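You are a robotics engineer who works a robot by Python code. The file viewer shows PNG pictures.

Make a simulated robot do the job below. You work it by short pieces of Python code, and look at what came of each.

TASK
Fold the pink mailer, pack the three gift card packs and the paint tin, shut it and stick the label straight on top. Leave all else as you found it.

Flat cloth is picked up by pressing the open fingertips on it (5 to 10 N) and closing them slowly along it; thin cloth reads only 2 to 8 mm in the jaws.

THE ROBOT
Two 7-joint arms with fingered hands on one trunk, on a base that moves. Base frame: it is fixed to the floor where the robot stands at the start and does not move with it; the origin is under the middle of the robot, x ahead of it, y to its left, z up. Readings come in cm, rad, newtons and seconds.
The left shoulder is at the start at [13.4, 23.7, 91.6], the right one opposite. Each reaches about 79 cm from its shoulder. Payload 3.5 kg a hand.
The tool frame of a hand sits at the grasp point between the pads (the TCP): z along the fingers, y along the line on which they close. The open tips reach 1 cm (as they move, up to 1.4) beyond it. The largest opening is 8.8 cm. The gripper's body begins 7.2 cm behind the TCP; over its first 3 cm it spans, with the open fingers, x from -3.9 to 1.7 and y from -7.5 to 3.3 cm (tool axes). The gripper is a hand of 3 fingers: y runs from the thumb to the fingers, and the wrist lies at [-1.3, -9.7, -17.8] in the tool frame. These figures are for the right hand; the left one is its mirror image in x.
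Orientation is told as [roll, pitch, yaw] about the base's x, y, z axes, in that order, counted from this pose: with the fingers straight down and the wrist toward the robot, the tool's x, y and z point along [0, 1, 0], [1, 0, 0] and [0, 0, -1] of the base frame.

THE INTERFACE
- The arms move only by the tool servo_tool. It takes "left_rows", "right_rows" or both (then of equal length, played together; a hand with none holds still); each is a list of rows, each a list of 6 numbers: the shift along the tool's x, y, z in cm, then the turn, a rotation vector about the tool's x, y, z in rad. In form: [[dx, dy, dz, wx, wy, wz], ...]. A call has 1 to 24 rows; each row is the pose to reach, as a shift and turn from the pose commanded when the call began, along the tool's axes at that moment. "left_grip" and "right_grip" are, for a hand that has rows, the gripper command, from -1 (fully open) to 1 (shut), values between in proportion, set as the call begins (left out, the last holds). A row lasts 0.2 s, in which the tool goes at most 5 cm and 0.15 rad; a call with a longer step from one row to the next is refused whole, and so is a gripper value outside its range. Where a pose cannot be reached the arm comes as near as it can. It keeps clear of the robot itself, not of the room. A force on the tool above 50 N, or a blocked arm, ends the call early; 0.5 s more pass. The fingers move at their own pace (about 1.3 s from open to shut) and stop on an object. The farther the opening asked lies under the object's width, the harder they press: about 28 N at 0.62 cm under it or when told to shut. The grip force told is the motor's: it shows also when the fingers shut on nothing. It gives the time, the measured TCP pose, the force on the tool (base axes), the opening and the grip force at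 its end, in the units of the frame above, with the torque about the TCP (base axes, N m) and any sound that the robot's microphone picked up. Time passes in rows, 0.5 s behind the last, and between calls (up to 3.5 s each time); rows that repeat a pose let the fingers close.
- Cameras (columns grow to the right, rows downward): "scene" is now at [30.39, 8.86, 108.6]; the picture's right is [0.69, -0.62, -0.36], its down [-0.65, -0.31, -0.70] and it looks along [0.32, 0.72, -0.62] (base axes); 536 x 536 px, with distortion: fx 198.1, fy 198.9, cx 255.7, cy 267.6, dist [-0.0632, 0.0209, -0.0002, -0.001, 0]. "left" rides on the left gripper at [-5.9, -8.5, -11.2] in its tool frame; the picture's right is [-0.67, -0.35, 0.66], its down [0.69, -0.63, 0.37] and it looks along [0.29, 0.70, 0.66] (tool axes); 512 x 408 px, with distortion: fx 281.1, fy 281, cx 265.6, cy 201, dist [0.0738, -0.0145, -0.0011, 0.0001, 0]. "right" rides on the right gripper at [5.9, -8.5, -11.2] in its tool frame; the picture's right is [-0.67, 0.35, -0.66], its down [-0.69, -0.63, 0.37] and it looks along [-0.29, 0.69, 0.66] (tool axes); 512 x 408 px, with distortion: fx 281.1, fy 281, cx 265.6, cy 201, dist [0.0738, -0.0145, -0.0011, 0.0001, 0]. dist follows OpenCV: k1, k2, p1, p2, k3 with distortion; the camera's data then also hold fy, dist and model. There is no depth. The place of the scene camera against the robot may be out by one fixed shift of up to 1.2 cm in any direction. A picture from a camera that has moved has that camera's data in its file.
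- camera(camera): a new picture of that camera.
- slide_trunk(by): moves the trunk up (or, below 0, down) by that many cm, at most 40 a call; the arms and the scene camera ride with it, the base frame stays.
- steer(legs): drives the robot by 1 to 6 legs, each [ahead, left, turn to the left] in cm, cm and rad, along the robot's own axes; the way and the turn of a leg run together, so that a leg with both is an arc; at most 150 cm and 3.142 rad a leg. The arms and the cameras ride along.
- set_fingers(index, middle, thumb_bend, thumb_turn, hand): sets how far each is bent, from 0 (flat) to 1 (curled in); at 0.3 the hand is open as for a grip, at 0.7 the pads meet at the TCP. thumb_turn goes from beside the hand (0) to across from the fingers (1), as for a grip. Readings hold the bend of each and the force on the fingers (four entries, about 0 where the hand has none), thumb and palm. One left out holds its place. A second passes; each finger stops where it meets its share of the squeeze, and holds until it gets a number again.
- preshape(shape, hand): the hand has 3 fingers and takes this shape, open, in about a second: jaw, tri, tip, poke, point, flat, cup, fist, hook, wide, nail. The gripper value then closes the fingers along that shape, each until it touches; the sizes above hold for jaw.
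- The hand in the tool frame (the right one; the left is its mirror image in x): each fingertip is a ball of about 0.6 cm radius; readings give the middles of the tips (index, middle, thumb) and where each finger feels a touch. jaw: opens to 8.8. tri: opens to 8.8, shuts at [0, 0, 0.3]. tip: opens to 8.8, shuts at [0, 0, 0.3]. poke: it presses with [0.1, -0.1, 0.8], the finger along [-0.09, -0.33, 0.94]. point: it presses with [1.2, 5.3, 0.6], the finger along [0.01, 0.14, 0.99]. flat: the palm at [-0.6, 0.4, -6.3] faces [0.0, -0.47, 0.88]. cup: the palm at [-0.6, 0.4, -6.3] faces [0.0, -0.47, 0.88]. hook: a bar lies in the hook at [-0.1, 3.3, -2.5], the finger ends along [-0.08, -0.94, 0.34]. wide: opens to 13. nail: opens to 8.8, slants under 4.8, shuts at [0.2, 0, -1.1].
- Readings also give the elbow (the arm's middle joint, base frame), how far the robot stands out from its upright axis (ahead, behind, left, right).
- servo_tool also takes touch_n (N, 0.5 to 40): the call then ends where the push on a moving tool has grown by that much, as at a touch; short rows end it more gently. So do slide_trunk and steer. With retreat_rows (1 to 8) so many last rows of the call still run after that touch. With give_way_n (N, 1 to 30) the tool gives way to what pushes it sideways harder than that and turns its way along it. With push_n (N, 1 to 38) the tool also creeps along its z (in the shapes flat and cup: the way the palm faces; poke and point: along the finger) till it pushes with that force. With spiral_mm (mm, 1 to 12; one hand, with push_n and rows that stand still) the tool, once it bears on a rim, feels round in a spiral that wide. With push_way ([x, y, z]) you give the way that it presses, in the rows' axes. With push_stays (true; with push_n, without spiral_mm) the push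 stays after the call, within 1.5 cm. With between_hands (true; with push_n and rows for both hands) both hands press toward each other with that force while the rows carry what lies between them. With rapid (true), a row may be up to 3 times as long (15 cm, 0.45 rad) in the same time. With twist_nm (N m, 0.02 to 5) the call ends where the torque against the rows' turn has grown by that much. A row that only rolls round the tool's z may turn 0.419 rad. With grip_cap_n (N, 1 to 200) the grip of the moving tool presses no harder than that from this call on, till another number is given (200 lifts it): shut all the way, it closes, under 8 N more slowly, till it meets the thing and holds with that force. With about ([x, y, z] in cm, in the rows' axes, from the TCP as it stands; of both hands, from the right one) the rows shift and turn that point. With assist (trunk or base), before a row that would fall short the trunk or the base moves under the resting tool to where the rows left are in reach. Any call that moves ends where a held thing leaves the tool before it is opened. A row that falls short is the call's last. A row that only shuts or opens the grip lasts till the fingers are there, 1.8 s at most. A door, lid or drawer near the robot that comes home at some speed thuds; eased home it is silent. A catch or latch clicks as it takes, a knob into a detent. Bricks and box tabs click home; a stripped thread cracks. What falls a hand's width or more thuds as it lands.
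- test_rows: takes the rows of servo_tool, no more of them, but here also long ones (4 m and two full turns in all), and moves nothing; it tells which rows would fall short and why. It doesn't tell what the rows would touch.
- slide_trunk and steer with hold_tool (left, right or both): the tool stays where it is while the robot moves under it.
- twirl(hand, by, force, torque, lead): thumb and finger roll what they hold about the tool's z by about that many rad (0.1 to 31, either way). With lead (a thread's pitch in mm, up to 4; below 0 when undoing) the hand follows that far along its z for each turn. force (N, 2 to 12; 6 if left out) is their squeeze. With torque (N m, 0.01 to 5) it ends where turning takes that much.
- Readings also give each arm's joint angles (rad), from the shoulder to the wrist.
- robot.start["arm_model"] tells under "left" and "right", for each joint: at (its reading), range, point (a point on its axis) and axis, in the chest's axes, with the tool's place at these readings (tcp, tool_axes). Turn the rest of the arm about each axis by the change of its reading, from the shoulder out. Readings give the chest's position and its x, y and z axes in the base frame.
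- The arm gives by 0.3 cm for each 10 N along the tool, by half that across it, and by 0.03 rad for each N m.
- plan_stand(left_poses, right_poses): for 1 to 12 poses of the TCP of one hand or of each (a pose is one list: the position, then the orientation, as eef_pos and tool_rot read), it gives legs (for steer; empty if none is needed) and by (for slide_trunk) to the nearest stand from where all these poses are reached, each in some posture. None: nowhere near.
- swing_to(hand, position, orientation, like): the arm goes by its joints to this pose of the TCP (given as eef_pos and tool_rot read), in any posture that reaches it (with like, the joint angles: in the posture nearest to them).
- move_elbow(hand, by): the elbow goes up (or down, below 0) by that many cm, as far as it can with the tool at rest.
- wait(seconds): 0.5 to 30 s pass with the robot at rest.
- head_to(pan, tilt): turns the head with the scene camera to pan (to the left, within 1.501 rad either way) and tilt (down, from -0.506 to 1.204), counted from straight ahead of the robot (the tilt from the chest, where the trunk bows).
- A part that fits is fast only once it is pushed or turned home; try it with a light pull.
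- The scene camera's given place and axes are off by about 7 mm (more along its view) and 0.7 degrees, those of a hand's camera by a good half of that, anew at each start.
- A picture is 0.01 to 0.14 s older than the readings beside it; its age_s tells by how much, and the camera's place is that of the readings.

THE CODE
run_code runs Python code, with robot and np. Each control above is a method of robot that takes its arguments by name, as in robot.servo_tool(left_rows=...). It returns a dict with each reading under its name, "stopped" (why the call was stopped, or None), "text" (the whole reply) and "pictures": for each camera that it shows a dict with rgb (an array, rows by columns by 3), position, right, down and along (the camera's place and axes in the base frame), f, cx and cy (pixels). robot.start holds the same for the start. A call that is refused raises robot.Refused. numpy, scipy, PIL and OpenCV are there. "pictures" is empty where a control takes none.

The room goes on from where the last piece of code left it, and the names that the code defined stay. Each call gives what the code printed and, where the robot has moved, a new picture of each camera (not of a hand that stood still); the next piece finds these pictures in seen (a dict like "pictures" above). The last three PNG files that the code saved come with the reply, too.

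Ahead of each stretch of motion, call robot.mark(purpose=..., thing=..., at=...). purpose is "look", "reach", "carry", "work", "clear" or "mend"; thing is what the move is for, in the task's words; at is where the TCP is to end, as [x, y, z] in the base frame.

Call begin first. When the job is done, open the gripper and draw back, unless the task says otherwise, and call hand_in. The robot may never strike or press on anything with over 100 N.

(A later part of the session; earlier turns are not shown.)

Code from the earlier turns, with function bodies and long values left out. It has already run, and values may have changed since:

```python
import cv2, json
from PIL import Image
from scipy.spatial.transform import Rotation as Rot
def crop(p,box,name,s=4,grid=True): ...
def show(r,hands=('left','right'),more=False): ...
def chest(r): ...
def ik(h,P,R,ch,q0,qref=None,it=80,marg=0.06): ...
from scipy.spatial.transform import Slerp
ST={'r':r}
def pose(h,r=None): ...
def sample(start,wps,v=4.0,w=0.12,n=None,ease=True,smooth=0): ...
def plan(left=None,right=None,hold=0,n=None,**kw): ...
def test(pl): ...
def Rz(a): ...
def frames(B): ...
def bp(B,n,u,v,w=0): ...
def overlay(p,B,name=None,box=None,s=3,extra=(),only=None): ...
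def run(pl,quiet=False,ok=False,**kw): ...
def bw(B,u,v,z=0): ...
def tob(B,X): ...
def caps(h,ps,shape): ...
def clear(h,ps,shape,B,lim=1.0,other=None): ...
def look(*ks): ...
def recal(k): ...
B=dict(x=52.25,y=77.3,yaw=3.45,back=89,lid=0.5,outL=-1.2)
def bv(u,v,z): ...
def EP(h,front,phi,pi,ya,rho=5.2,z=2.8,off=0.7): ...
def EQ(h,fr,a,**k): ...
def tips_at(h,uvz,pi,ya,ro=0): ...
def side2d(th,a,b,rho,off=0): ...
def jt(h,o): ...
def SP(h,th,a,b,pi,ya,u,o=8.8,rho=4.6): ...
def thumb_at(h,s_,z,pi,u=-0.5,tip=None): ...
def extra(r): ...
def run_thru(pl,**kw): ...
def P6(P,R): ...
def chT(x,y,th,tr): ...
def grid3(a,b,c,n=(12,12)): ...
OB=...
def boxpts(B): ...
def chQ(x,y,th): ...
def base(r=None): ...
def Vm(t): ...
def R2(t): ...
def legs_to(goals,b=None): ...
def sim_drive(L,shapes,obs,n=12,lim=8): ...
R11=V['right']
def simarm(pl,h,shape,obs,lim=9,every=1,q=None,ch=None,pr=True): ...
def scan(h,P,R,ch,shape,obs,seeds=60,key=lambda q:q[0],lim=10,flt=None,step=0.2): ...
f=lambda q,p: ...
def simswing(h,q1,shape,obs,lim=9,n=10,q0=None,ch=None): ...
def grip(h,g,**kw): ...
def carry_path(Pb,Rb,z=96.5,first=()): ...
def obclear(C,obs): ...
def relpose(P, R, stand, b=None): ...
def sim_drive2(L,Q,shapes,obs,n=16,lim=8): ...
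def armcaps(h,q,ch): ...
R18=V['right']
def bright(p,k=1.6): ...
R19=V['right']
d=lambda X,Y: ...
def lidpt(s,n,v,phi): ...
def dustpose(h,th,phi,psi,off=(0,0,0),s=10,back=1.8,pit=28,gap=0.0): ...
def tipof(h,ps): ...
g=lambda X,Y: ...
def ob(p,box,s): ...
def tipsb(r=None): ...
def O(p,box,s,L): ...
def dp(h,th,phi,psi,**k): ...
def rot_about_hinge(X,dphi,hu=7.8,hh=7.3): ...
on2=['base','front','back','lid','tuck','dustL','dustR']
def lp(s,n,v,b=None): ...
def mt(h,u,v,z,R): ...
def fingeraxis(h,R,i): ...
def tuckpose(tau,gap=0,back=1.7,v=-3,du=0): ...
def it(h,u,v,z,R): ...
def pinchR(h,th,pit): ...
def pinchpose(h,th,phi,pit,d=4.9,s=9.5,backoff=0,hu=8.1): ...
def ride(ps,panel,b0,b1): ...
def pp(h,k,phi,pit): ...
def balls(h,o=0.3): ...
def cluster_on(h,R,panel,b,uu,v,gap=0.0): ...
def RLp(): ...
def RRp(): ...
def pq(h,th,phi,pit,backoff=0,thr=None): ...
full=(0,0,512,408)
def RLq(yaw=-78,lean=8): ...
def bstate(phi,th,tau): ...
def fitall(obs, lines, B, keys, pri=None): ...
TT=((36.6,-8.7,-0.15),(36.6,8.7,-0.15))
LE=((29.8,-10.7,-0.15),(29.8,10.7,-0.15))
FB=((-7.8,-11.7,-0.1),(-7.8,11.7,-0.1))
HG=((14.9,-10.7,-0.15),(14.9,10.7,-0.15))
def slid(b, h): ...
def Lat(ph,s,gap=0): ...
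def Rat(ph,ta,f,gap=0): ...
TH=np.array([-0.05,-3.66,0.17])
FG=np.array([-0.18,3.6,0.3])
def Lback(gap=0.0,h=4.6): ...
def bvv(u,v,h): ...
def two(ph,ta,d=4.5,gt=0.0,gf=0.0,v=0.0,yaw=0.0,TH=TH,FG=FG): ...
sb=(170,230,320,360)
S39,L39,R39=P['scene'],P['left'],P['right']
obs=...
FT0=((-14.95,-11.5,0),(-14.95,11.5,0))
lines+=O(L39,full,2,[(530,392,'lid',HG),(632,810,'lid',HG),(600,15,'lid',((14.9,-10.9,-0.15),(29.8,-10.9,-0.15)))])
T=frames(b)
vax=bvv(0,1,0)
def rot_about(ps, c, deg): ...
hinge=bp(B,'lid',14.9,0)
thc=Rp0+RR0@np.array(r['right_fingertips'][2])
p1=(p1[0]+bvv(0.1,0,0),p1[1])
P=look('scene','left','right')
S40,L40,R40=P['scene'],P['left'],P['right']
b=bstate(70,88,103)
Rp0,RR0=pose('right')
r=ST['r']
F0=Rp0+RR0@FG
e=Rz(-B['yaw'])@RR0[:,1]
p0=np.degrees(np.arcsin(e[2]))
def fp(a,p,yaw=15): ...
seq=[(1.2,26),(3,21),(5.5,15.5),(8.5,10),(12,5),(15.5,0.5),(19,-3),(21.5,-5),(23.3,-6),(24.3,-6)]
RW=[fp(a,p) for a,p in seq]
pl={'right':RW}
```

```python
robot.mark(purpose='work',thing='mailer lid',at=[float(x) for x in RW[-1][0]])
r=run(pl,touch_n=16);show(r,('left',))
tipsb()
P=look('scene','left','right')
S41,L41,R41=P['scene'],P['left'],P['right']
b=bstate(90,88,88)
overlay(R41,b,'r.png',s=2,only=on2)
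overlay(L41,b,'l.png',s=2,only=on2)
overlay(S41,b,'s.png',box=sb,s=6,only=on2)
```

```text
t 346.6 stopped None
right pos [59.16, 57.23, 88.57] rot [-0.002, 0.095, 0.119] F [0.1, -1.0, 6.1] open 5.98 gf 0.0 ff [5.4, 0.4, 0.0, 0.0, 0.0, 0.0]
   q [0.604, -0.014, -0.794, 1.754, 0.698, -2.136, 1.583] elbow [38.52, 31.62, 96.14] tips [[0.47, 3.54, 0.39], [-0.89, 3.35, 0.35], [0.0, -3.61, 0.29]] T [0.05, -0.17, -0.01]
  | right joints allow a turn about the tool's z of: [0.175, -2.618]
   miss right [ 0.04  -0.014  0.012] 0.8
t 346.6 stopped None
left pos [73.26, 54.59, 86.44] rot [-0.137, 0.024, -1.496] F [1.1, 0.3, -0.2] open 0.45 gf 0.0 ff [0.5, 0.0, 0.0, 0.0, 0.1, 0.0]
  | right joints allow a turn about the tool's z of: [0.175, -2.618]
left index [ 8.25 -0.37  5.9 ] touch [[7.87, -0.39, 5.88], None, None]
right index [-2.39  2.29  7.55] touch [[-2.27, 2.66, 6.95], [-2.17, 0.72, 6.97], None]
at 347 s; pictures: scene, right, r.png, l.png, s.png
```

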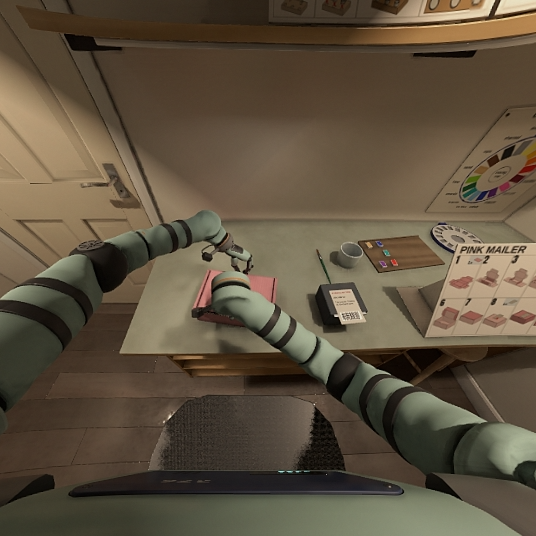

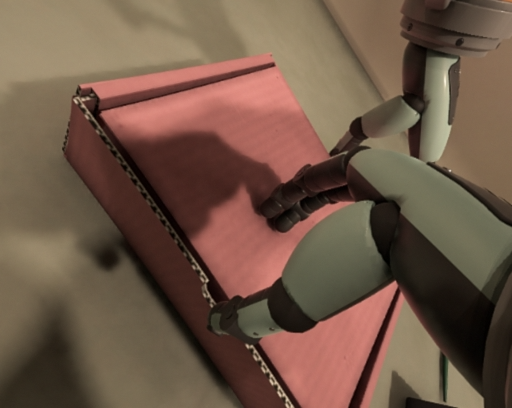

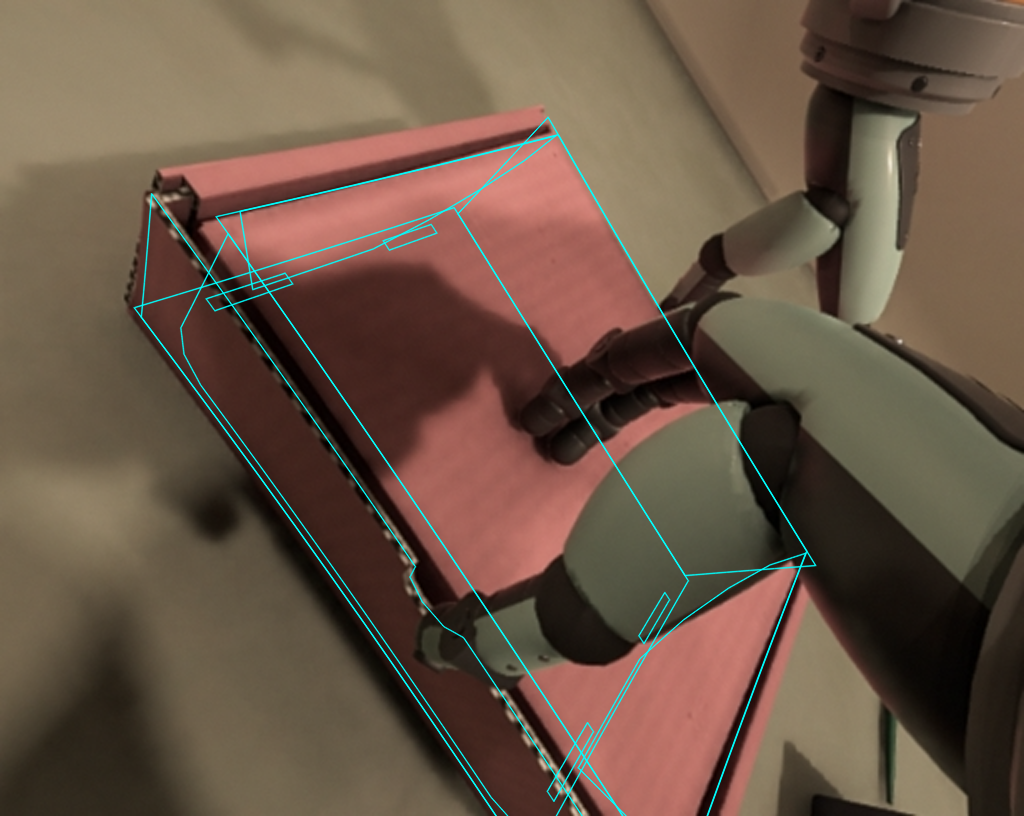

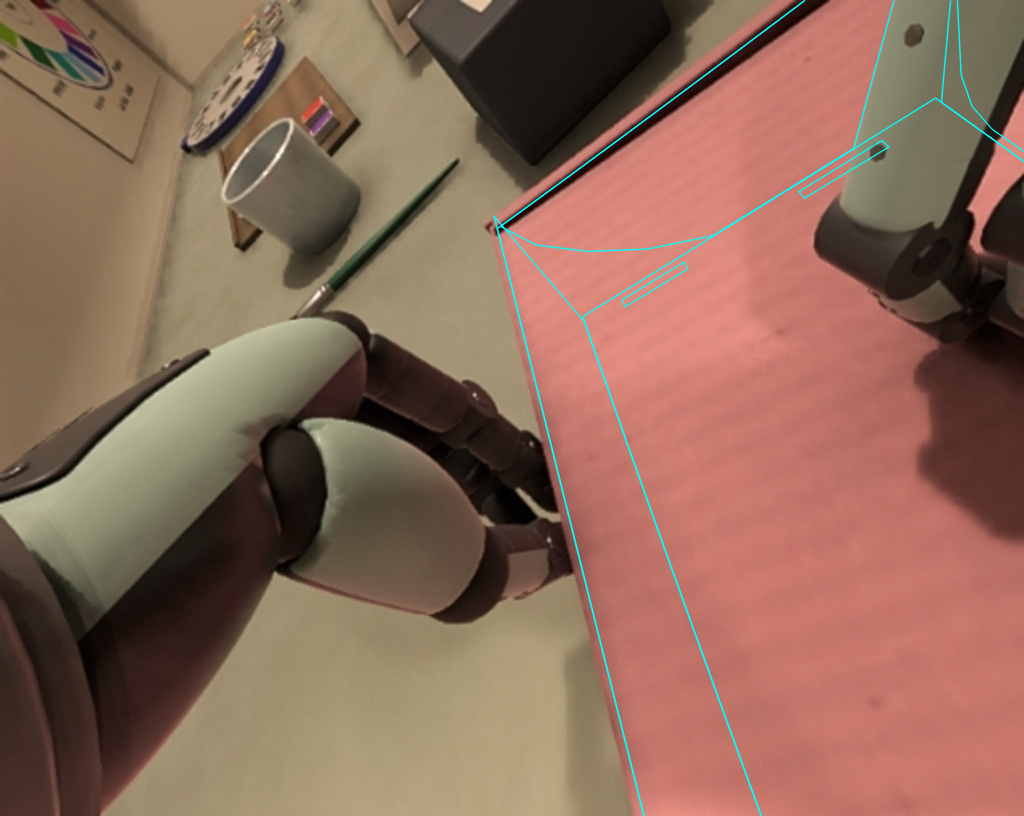

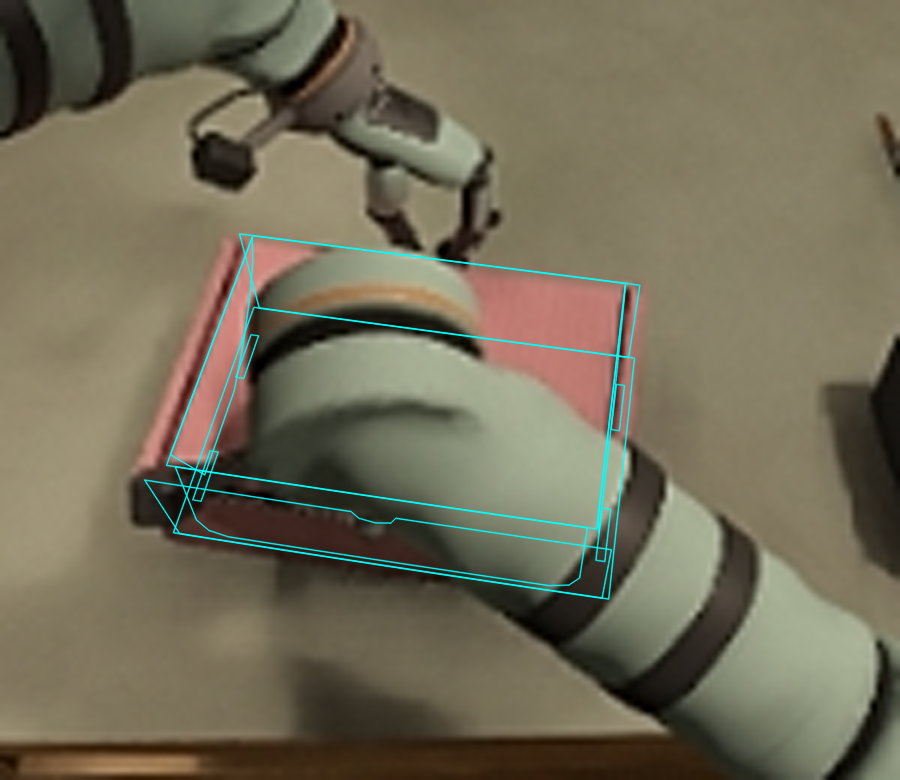

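```python
Image.fromarray(np.hstack([R11['rgb'],R18['rgb']])).save('a.png')
Image.fromarray(cv2.resize(R19['rgb'],None,fx=2,fy=2,interpolation=cv2.INTER_CUBIC)).save('b.png')
crop(S41,(420,235,536,345),'c.png',s=8,grid=False)
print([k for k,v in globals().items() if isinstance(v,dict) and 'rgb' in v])
print(OB)
```

```text
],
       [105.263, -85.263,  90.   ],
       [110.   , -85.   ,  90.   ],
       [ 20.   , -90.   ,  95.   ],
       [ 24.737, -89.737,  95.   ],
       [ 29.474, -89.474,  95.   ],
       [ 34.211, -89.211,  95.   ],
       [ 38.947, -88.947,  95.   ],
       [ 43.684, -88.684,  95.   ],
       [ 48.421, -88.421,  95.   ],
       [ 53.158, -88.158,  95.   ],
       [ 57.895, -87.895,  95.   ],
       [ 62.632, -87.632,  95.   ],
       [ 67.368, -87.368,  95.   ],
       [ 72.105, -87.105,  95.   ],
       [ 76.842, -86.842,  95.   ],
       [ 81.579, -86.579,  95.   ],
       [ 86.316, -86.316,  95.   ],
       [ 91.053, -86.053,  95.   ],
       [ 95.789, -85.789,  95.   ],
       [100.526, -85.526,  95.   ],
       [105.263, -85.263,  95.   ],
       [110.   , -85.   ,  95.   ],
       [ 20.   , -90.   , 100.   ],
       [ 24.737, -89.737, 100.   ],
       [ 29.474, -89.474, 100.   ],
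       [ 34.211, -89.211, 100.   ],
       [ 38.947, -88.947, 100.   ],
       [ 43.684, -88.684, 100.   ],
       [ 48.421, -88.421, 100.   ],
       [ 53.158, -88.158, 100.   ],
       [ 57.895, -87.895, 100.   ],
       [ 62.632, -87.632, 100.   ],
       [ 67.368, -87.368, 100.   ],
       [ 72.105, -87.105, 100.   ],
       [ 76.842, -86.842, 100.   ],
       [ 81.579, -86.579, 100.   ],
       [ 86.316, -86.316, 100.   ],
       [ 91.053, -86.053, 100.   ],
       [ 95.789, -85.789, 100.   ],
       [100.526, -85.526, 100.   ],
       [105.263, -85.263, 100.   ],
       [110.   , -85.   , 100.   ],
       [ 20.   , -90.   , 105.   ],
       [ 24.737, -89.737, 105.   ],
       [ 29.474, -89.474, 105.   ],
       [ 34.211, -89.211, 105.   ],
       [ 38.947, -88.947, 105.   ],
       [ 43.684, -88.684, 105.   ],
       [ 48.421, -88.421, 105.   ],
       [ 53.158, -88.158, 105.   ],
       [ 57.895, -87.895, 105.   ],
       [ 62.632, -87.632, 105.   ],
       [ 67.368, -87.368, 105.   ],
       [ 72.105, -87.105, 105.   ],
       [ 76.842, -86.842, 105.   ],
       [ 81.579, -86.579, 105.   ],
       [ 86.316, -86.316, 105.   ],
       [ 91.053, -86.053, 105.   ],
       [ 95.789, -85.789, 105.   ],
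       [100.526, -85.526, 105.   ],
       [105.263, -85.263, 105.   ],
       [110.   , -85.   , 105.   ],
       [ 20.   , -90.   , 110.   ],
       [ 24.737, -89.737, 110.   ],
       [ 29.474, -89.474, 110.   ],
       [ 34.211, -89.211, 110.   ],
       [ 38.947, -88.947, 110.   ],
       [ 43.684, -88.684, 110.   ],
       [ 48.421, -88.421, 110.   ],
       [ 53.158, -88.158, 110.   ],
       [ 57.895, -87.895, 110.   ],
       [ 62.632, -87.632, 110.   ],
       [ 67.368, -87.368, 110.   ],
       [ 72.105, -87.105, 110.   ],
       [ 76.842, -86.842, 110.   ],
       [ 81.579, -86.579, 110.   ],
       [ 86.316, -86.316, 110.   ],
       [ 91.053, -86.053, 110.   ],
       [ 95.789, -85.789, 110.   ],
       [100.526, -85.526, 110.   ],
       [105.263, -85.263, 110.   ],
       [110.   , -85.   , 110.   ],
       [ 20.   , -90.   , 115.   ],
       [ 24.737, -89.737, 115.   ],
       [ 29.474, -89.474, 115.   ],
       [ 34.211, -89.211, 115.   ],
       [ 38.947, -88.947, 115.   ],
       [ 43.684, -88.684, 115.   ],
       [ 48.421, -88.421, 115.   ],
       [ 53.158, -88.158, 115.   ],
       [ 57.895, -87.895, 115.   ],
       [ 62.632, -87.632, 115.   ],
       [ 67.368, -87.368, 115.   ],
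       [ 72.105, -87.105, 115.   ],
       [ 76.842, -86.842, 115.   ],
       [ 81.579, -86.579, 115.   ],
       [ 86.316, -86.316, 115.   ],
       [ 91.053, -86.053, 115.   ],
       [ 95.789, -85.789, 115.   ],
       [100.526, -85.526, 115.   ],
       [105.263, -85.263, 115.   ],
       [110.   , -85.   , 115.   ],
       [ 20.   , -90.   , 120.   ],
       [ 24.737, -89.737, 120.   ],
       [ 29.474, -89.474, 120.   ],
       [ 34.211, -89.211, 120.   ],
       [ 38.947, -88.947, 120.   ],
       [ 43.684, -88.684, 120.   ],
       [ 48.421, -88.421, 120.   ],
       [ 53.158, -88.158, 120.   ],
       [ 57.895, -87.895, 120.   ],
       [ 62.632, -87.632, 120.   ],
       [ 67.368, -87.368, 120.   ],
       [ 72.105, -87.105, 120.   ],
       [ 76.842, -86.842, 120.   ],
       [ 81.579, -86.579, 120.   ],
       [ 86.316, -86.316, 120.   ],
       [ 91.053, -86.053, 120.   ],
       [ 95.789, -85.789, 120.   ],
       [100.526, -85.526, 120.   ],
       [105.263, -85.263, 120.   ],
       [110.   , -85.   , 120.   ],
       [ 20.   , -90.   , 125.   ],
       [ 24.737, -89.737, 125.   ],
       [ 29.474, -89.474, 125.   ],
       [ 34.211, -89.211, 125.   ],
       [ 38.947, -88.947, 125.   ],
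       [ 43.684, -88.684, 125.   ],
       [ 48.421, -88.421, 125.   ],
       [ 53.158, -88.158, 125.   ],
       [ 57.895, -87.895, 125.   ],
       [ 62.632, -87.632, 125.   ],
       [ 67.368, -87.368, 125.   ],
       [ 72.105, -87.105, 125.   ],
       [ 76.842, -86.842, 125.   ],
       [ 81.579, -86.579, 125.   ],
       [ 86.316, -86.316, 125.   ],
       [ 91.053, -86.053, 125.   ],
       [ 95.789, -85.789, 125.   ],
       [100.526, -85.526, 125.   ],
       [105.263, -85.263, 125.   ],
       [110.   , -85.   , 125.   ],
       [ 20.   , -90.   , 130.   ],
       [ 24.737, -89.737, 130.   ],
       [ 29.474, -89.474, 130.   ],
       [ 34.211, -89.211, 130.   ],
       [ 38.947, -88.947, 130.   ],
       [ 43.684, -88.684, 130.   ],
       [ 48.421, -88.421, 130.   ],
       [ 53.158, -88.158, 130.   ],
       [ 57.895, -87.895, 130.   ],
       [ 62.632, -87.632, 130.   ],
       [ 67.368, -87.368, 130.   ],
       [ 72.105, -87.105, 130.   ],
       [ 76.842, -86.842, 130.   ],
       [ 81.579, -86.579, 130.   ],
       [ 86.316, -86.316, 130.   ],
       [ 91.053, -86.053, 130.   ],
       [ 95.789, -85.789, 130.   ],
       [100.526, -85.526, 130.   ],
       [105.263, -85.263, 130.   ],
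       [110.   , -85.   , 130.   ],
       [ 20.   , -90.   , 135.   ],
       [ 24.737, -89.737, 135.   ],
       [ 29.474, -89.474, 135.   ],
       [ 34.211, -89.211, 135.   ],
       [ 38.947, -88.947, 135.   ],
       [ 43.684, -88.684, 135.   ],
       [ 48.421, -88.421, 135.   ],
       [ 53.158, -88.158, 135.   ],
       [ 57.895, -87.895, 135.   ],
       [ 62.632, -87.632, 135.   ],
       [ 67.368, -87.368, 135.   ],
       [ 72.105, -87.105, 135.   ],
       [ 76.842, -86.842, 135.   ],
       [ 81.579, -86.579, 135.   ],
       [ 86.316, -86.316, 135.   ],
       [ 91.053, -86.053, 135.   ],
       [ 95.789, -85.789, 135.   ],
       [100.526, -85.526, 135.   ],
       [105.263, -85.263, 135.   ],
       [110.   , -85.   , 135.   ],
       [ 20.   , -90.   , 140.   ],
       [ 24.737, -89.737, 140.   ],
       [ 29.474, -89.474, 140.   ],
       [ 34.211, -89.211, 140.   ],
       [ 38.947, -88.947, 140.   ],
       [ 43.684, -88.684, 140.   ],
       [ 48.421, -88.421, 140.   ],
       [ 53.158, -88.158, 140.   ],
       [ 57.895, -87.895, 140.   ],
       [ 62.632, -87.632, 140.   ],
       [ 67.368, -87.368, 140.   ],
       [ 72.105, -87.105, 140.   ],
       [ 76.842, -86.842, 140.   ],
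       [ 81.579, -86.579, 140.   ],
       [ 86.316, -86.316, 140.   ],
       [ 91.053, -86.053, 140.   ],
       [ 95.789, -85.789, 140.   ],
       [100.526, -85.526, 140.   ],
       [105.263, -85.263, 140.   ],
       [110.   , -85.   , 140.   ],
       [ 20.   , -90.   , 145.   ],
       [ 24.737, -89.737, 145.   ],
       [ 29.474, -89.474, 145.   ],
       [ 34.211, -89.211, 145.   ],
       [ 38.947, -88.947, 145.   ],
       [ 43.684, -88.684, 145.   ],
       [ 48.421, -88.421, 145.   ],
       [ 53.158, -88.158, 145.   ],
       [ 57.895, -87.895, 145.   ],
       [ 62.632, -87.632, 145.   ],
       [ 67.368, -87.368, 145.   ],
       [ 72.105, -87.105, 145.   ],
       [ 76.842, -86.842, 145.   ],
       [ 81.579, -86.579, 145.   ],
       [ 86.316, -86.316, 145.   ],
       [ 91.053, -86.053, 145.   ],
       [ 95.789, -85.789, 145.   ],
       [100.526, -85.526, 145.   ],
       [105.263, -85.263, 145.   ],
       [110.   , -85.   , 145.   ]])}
at 347 s; pictures: a.png, b.png, c.png
```

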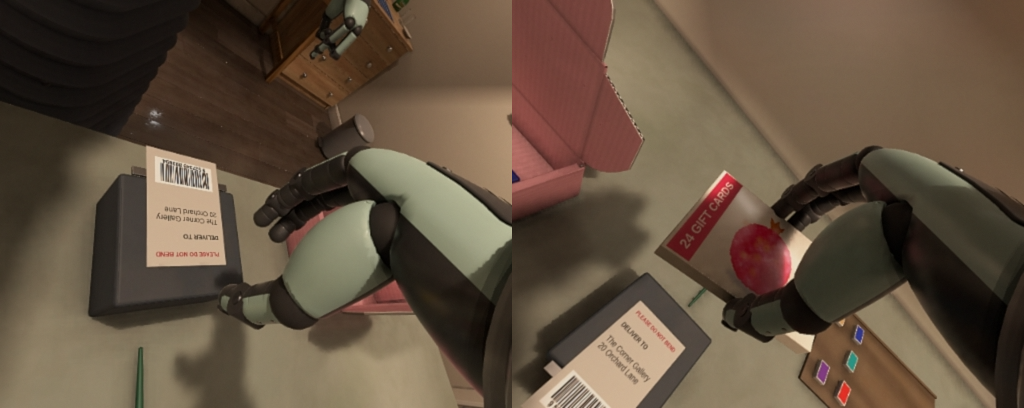

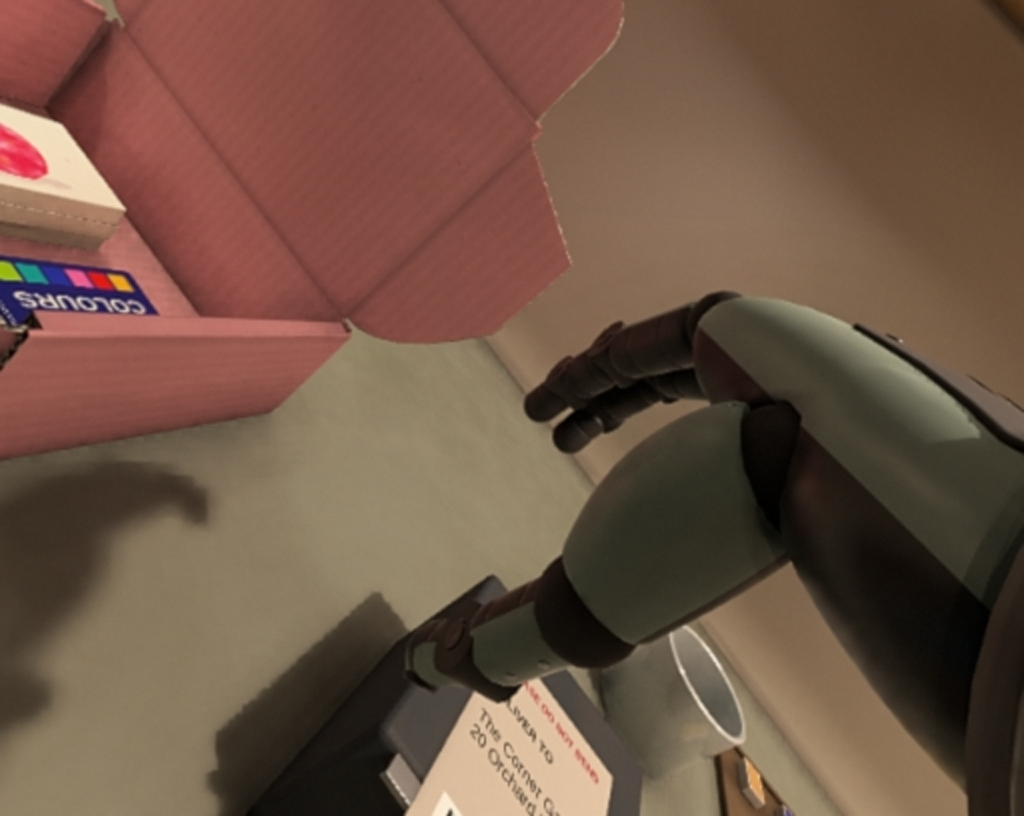

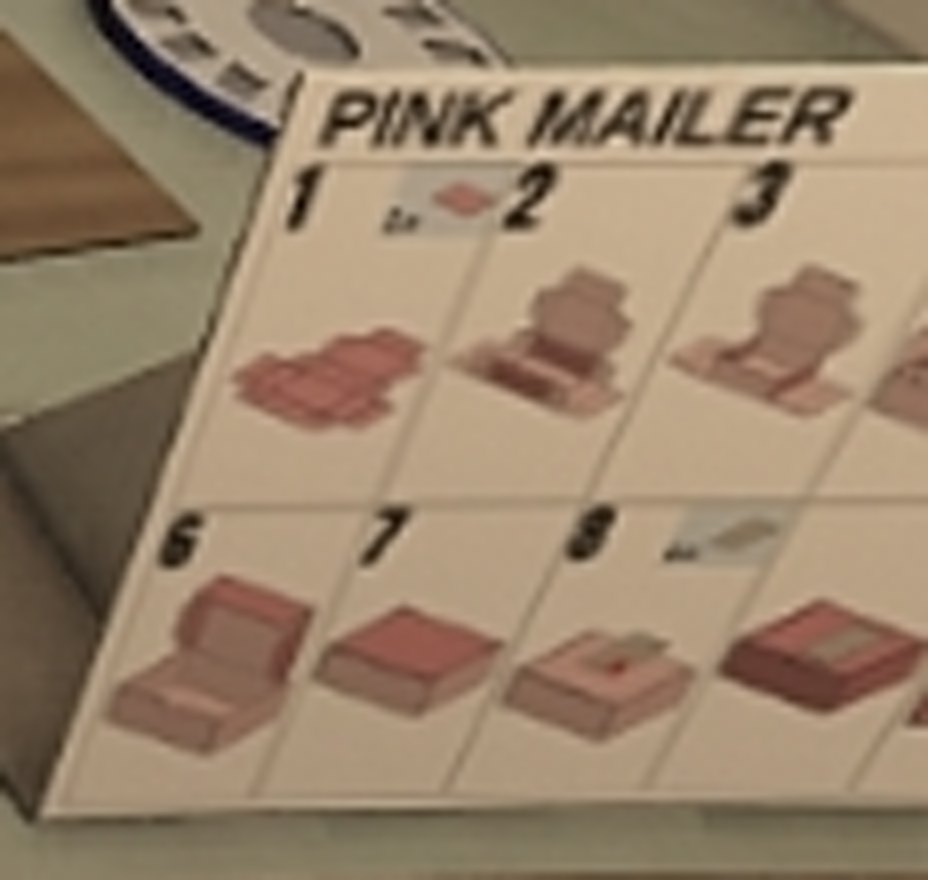

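```python
print(list(OB.keys()))
B.update(lid=90.3,tuck=86)
LC=np.array([[54.3,17.9],[65.55,18.9],[65.0,26.5],[53.7,25.5]]);LZ=87.7
lyaw=4.6
def Rpin(yaw,pit):
    t=np.radians(pit);y=np.array([np.cos(t),0,np.sin(t)]);z=np.array([np.sin(t),0,-np.cos(t)]);return Rz(yaw)@np.c_[np.cross(y,z),y,z]
def t1(h,ps):
    P_,R_=pose(h)
    return robot.test_rows(**{h+'_rows':[list(map(float,np.r_[R_.T@(ps[0]-P_),Rot.from_matrix(R_.T@ps[1]).as_rotvec()]))]})['text'].split('\n')[0][:330]
fc=np.r_[(LC[0]+LC[3])/2,LZ]
for off in (0,20):
    R=Rpin(lyaw+off,80);g=(fc+Rz(lyaw)@np.array([0.9,0,0]),R)
    print('pick',off,np.round(g[0],1),obclear(caps('right',g,3.5),{k:v for k,v in OB.items()}),[c for c in clear('right',g,3.5,B,2.0)])
    print('  ',t1('right',g));print('  ',t1('right',(g[0]-5*R[:,2],R)))
    for tilt in (15,22):
        Q=Rz(B['yaw'])@Rot.from_euler('y',tilt,degrees=True).as_matrix()@Rz(-lyaw)
        far=bw(B,5.65,0,7.4);Pp=far+Q@(g[0]-np.r_[(LC[1]+LC[2])/2,LZ]);pp=(Pp,Q@R)
        print(' place',tilt,np.round(tob(B,Pp),1),clear('right',pp,0.2,B,1.5),clear('right',pp,2.0,B,1.0));print('  ',t1('right',pp))
```

```text
['board', 'disp', 'cup', 'pans', 'wallx', 'wheel', 'pans2', 'rwall']
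pick 0 [54.9 21.8 87.7] {'board': (21.4, 'flange'), 'disp': (1.7, 'idx2'), 'cup': (24.1, 'mid2'), 'pans': (30.9, 'mid2'), 'wallx': (169.3, 'thumb2'), 'wheel': (68.2, 'mid2'), 'pans2': (80.8, 'mid2'), 'rwall': (103.9, 'wrist'), 'wall': (56.1, 'mid2')} []
   right hand would fall short: row 1 (row 1: joint 7 at its end (1 is at the shoulder); short by 0.4 cm and 0.017 rad; another posture of the arm reaches the last pose; with assist the robot looks for a place from which the rows are in reach)
   right hand would fall short: row 1 (row 1: joint 7 at its end (1 is at the shoulder); short by 0.6 cm and 0.035 rad; another posture of the arm reaches the last pose; with assist the robot looks for a place from which the rows are in reach)
 place 15 [-4.4 -0.1 10.1] [('thumb1', 'front', 1.0), ('thumb1', 'lid', 1.2), ('thumb1', 'tuck', 1.3)] [('thumb1', 'front', 0.7), ('thumb2', 'lid', 0.8)]
   every row is in reach
 place 22 [-4.  -0.1 11.3] [] []
   every row is in reach
pick 20 [54.9 21.8 87.7] {'board': (16.2, 'wrist'), 'disp': (1.7, 'idx2'), 'cup': (23.9, 'mid2'), 'pans': (30.9, 'mid2'), 'wallx': (169.2, 'thumb2'), 'wheel': (67.3, 'flange'), 'pans2': (76.1, 'wrist'), 'rwall': (97.5, 'wrist'), 'wall': (55.9, 'mid2')} []
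   right hand would fall short: row 1 (row 1: joint 7 at its end (1 is at the shoulder); short by 5.2 cm and 0.227 rad; another posture of the arm reaches the last pose; with assist the robot looks for a place from which the rows are in reach)
   right hand would fall short: row 1 (row 1: joint 7 at its end (1 is at the shoulder); short by 6.2 cm and 0.244 rad; another posture of the arm reaches the last pose; with assist the robot looks for a place from which the rows are in reach)
 place 15 [-4.4 -0.1 10.1] [('thumb1', 'front', 0.7), ('thumb1', 'lid', 1.1), ('thumb1', 'tuck', 1.1), ('thumb2', 'front', 1.3), ('thumb2', 'lid', 1.5)] [('thumb1', 'front', 0.3), ('thumb1', 'lid', 0.8), ('thumb1', 'tuck', 0.9), ('thumb2', 'front', 0.9), ('thumb2', 'lid', 0.8)]
   every row is in reach
 place 22 [-4.  -0.1 11.3] [] []
   every row is in reach
at 347 s; pictures: scene
```

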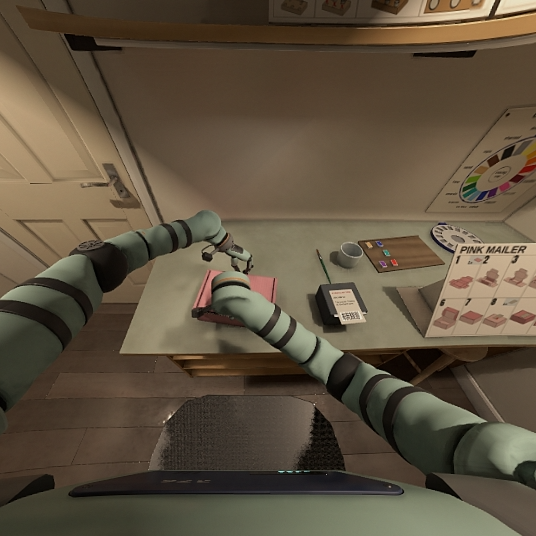

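```python
Rp0,RR0=pose('right')
def rows_of(h,ps_list):
    P_,R_=pose(h);return [list(map(float,np.r_[R_.T@(p-P_),Rot.from_matrix(R_.T@R).as_rotvec()])) for p,R in ps_list]
for off,pit in ((0,75),(-10,75),(-10,82),(-20,80),(0,68)):
    R=Rpin(lyaw+off,pit);g=(fc+Rz(lyaw)@np.array([0.9,0,0]),R);pre=(g[0]-Rz(lyaw)@np.array([5,0,0]),R)
    sl=Slerp([0,1],Rot.from_matrix(np.array([RR0,R])))
    w=[(Rp0+np.array([-1,-1,5]),sl(0.05).as_matrix()),(np.array([52,38,94.]),sl(0.55).as_matrix()),(pre[0]+np.array([-1,3,1.2]),sl(0.95).as_matrix()),pre,g]
    pl=plan(right=w,v=4.2,w=0.135,smooth=1)
    q=simarm(pl,'right',3.5,{},pr=False)
    q_,ep,er,p=ik('right',g[0],g[1],chest(ST['r']),q)
    print(off,pit,len(pl['right']),np.round(q,2),round(ep,1),'elb',np.round(p[3]),'wrist',np.round(p[5]))
    print('   ',robot.test_rows(right_rows=rows_of('right',pl['right']))['text'].split('\n')[0][:250])
```

```text
0 75 14 [ 0.02  1.   -1.04  1.77 -1.36 -1.59  2.94] 0.1 elb [ 21.   4. 102.] wrist [35. 19. 83.]
    every row is in reach
-10 75 14 [ 0.17  0.99 -1.26  1.8  -1.01 -1.91  2.92] 0.0 elb [ 25.   4. 103.] wrist [35. 22. 83.]
    every row is in reach
-10 82 15 [ 0.03  0.86 -1.03  1.68 -1.28 -1.8   2.94] 0.0 elb [ 21.   6. 100.] wrist [36. 22. 81.]
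    every row is in reach
-20 80 15 [ 0.18  0.87 -1.25  1.72 -0.88 -2.13  2.93] 0.0 elb [ 26.   6. 100.] wrist [36. 26. 81.]
    every row is in reach
0 68 13 [ 0.11  1.11 -1.18  1.88 -1.18 -1.58  2.88] 0.0 elb [ 24.   2. 106.] wrist [35. 19. 85.]
    every row is in reach
at 347 s; pictures: scene
```

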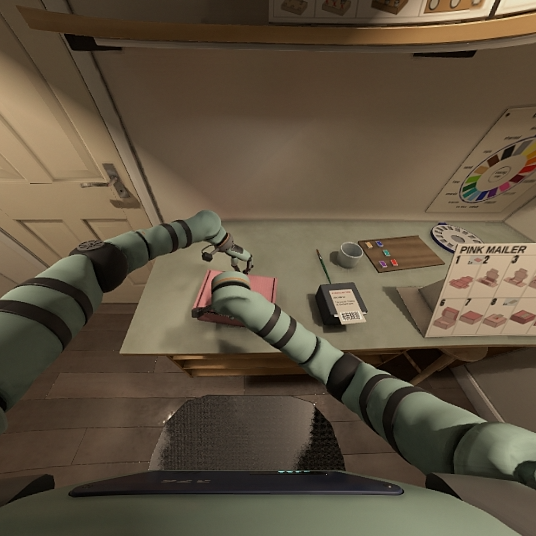

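```python
Lp0,LR0=pose('left')
Rg=Rpin(lyaw,77);g=(fc+Rz(lyaw)@np.array([0.9,0,0]),Rg);pre=(g[0]-Rz(lyaw)@np.array([5,0,0])+np.array([0,0,0.5]),Rg)
sl=Slerp([0,1],Rot.from_matrix(np.array([RR0,Rg])))
w=[(Rp0+np.array([-0.6,-0.6,4.5]),sl(0.04).as_matrix()),(np.array([52,38,94.5]),sl(0.55).as_matrix()),(pre[0]+np.array([-1.2,3.5,1.2]),sl(0.93).as_matrix()),pre]
pl=plan(right=w,v=4.0,w=0.13,smooth=1);n=len(pl['right'])
LW=sample((Lp0,LR0),[(Lp0+bvv(1.0,0,2.5),LR0),(bw(B,8.8,2,12),LR0),(bw(B,6.5,4,14),LR0)],n=7,smooth=1)
pl['left']=LW+[LW[-1]]*(n-7)
for i in range(n):
    c=clear('right',pl['right'][i],6.0 if i<2 else 3.5,B,1.5,other=caps('left',pl['left'][i],0.4));oc=obclear(caps('right',pl['right'][i],3.5),{'disp':OB['disp'],'board':OB['board']})
    print(i,np.round(pl['right'][i][0],1),c,oc['disp'],clear('left',pl['left'][i],0.4,B,0.5))
print(robot.test_rows(right_rows=rows_of('right',pl['right']),left_rows=rows_of('left',pl['left']))['text'].split('\n')[0][:250])
```

```text
0 [58.8 56.7 90.7] [] (25.5, 'mid2') []
1 [58.  55.  92.6] [] (24.2, 'mid2') []
2 [57.  52.2 93.4] [] (21.8, 'mid2') []
3 [55.8 48.9 93.7] [] (18.9, 'mid2') []
4 [54.7 45.6 93.9] [] (16.0, 'thumb2') []
5 [53.5 42.3 94.2] [] (13.0, 'thumb2') []
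6 [52.4 39.  94.2] [] (10.2, 'thumb2') []
7 [51.5 35.9 93.6] [] (7.5, 'thumb2') []
8 [50.7 32.7 92.5] [] (5.2, 'thumb2') []
9 [49.9 29.6 91.2] [] (4.2, 'thumb2') []
10 [49.4 26.4 90. ] [] (4.3, 'thumb2') []
11 [49.4 23.6 89. ] [] (4.2, 'mid2') []
12 [49.9 21.4 88.2] [] (3.5, 'mid2') []
every row is in reach
at 347 s; pictures: scene
```

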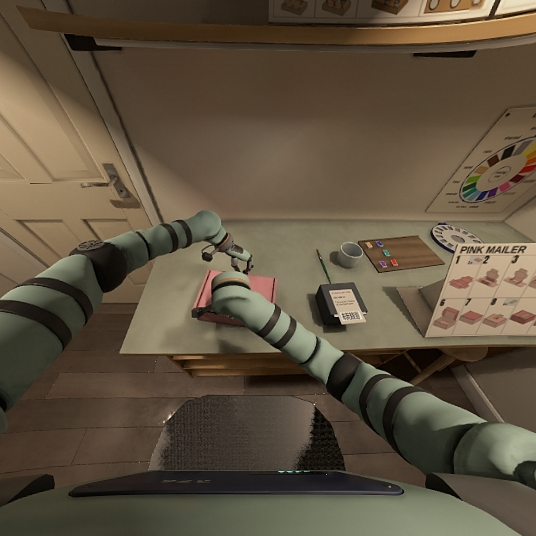

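```python
robot.mark(purpose='reach',thing='label',at=[float(x) for x in pre[0]])
r=run_thru(pl)
P=look('scene','left','right')
S42,L42,R42=P['scene'],P['left'],P['right']
lab=np.c_[LC,[LZ]*4]
overlay(R42,B,'r.png',s=2,only=on2,extra=[lab])
overlay(L42,B,'l.png',s=2,only=on2,extra=[lab])
sb2=(180,250,390,350)
overlay(S42,B,'s.png',box=sb2,s=5,only=on2,extra=[lab])
```

```text
t 350.5 stopped None
right pos [49.66, 21.45, 88.16] rot [-0.019, -1.337, 0.092] F [-0.4, -0.2, -0.1] open 6.11 gf 0.0 ff [0.0, 0.0, 0.1, 0.1, 0.1, 0.1]
   q [-0.185, 0.997, -0.932, 1.833, -1.501, -1.621, 3.0] elbow [16.54, 3.28, 103.47] tips [[0.47, 3.54, 0.39], [-0.96, 3.61, 0.3], [0.0, -3.61, 0.29]] T [0.01, -0.01, 0.01]
left pos [71.66, 58.25, 94.37] rot [-0.136, 0.026, -1.497] F [0.1, -0.7, 0.5] open 0.45 gf 0.1 ff [0.0, 0.1, 0.0, 0.0, 0.0, 0.1]
   q [1.377, 0.703, -1.381, 1.19, 2.438, -1.183, -0.586] elbow [52.28, 85.3, 118.62] tips [[-0.6, 0.69, 0.31], [0.92, 0.64, 0.3], [-0.01, -0.76, 0.19]] T [0.03, -0.01, 0.02]
  | left joints allow a turn about the tool's z of: [0.698, -0.698] | right joints allow a turn about the tool's z of: [0.0, -1.92]
at 350 s; pictures: scene, right, left, r.png, l.png, s.png
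```

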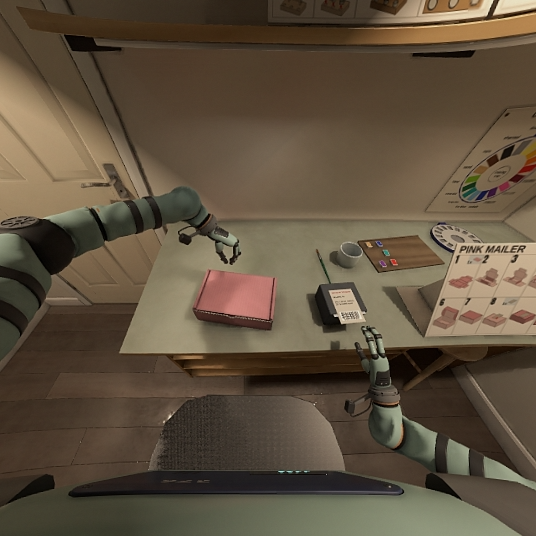

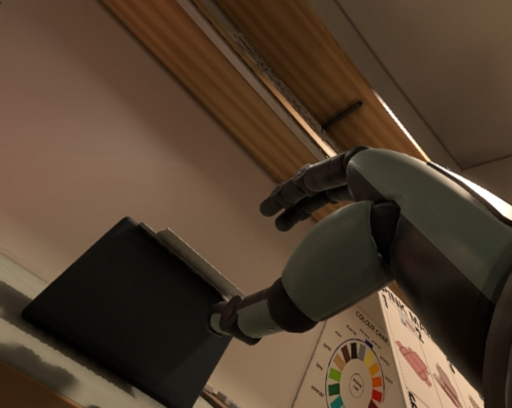

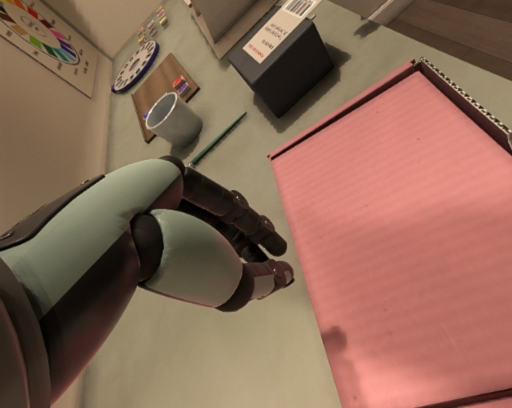

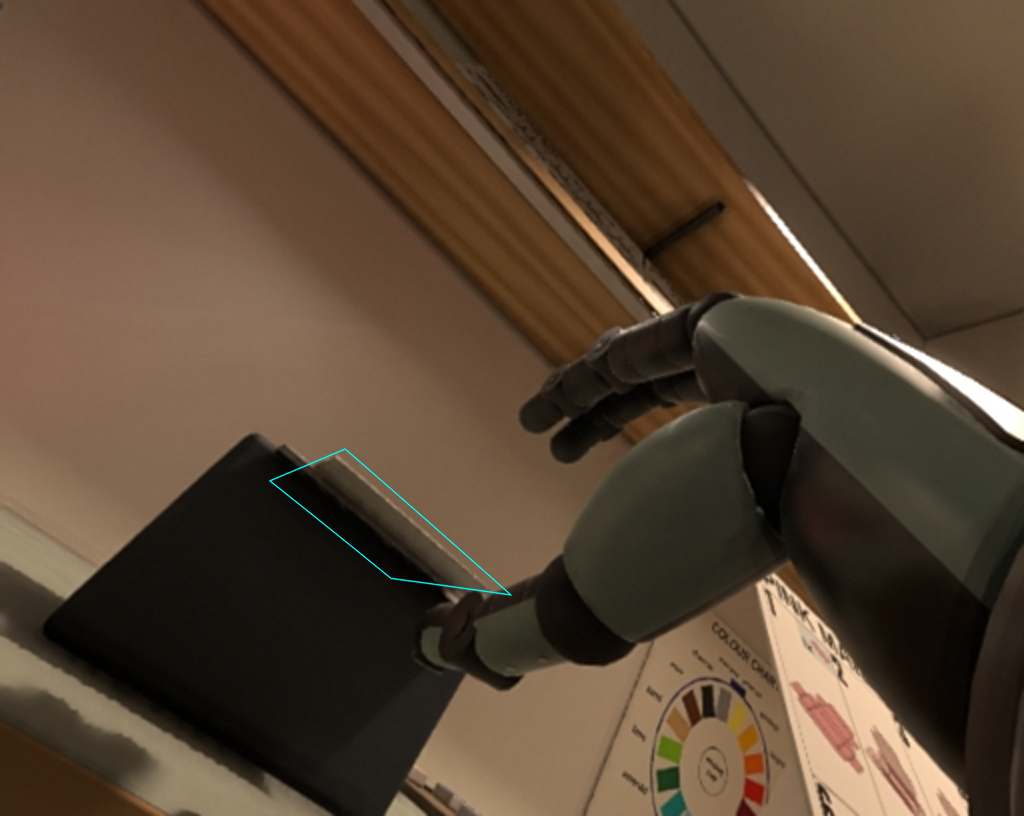

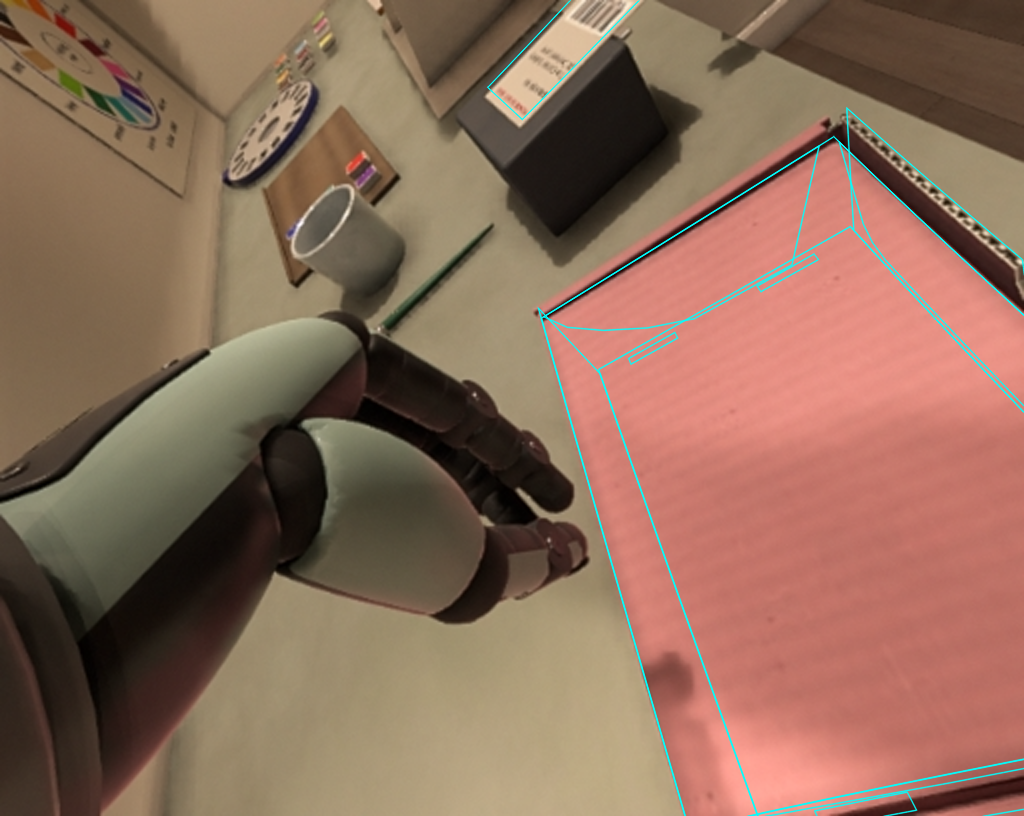

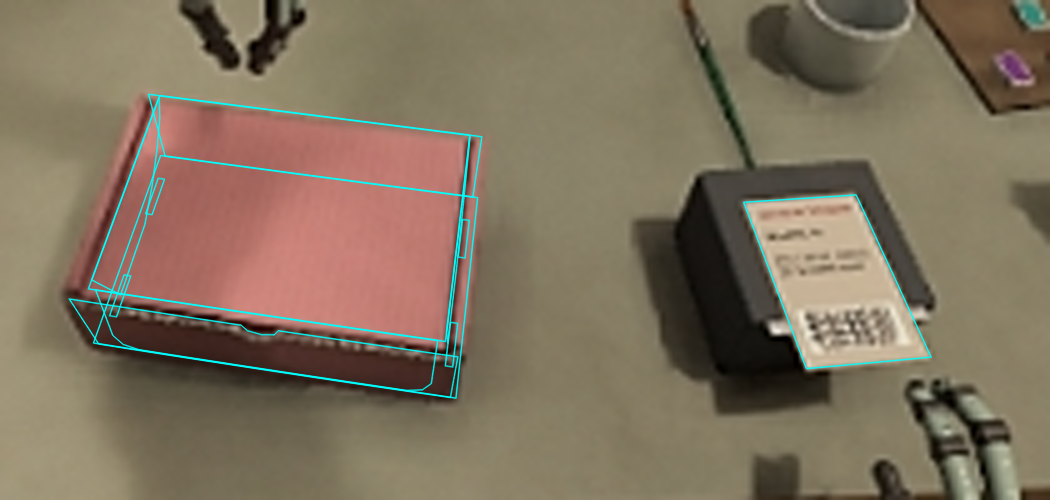

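```python
im=bright(R42,2.5);im=im['rgb'] if isinstance(im,dict) else im
crop(im,(115,205,265,325),'r.png',s=7,grid=False)
crop(S42,(315,275,380,335),'s.png',s=14,grid=False)
crop(R11,(110,130,250,280),'a.png',s=6,grid=False)
```

```text
at 350 s; pictures: r.png, s.png, a.png
```

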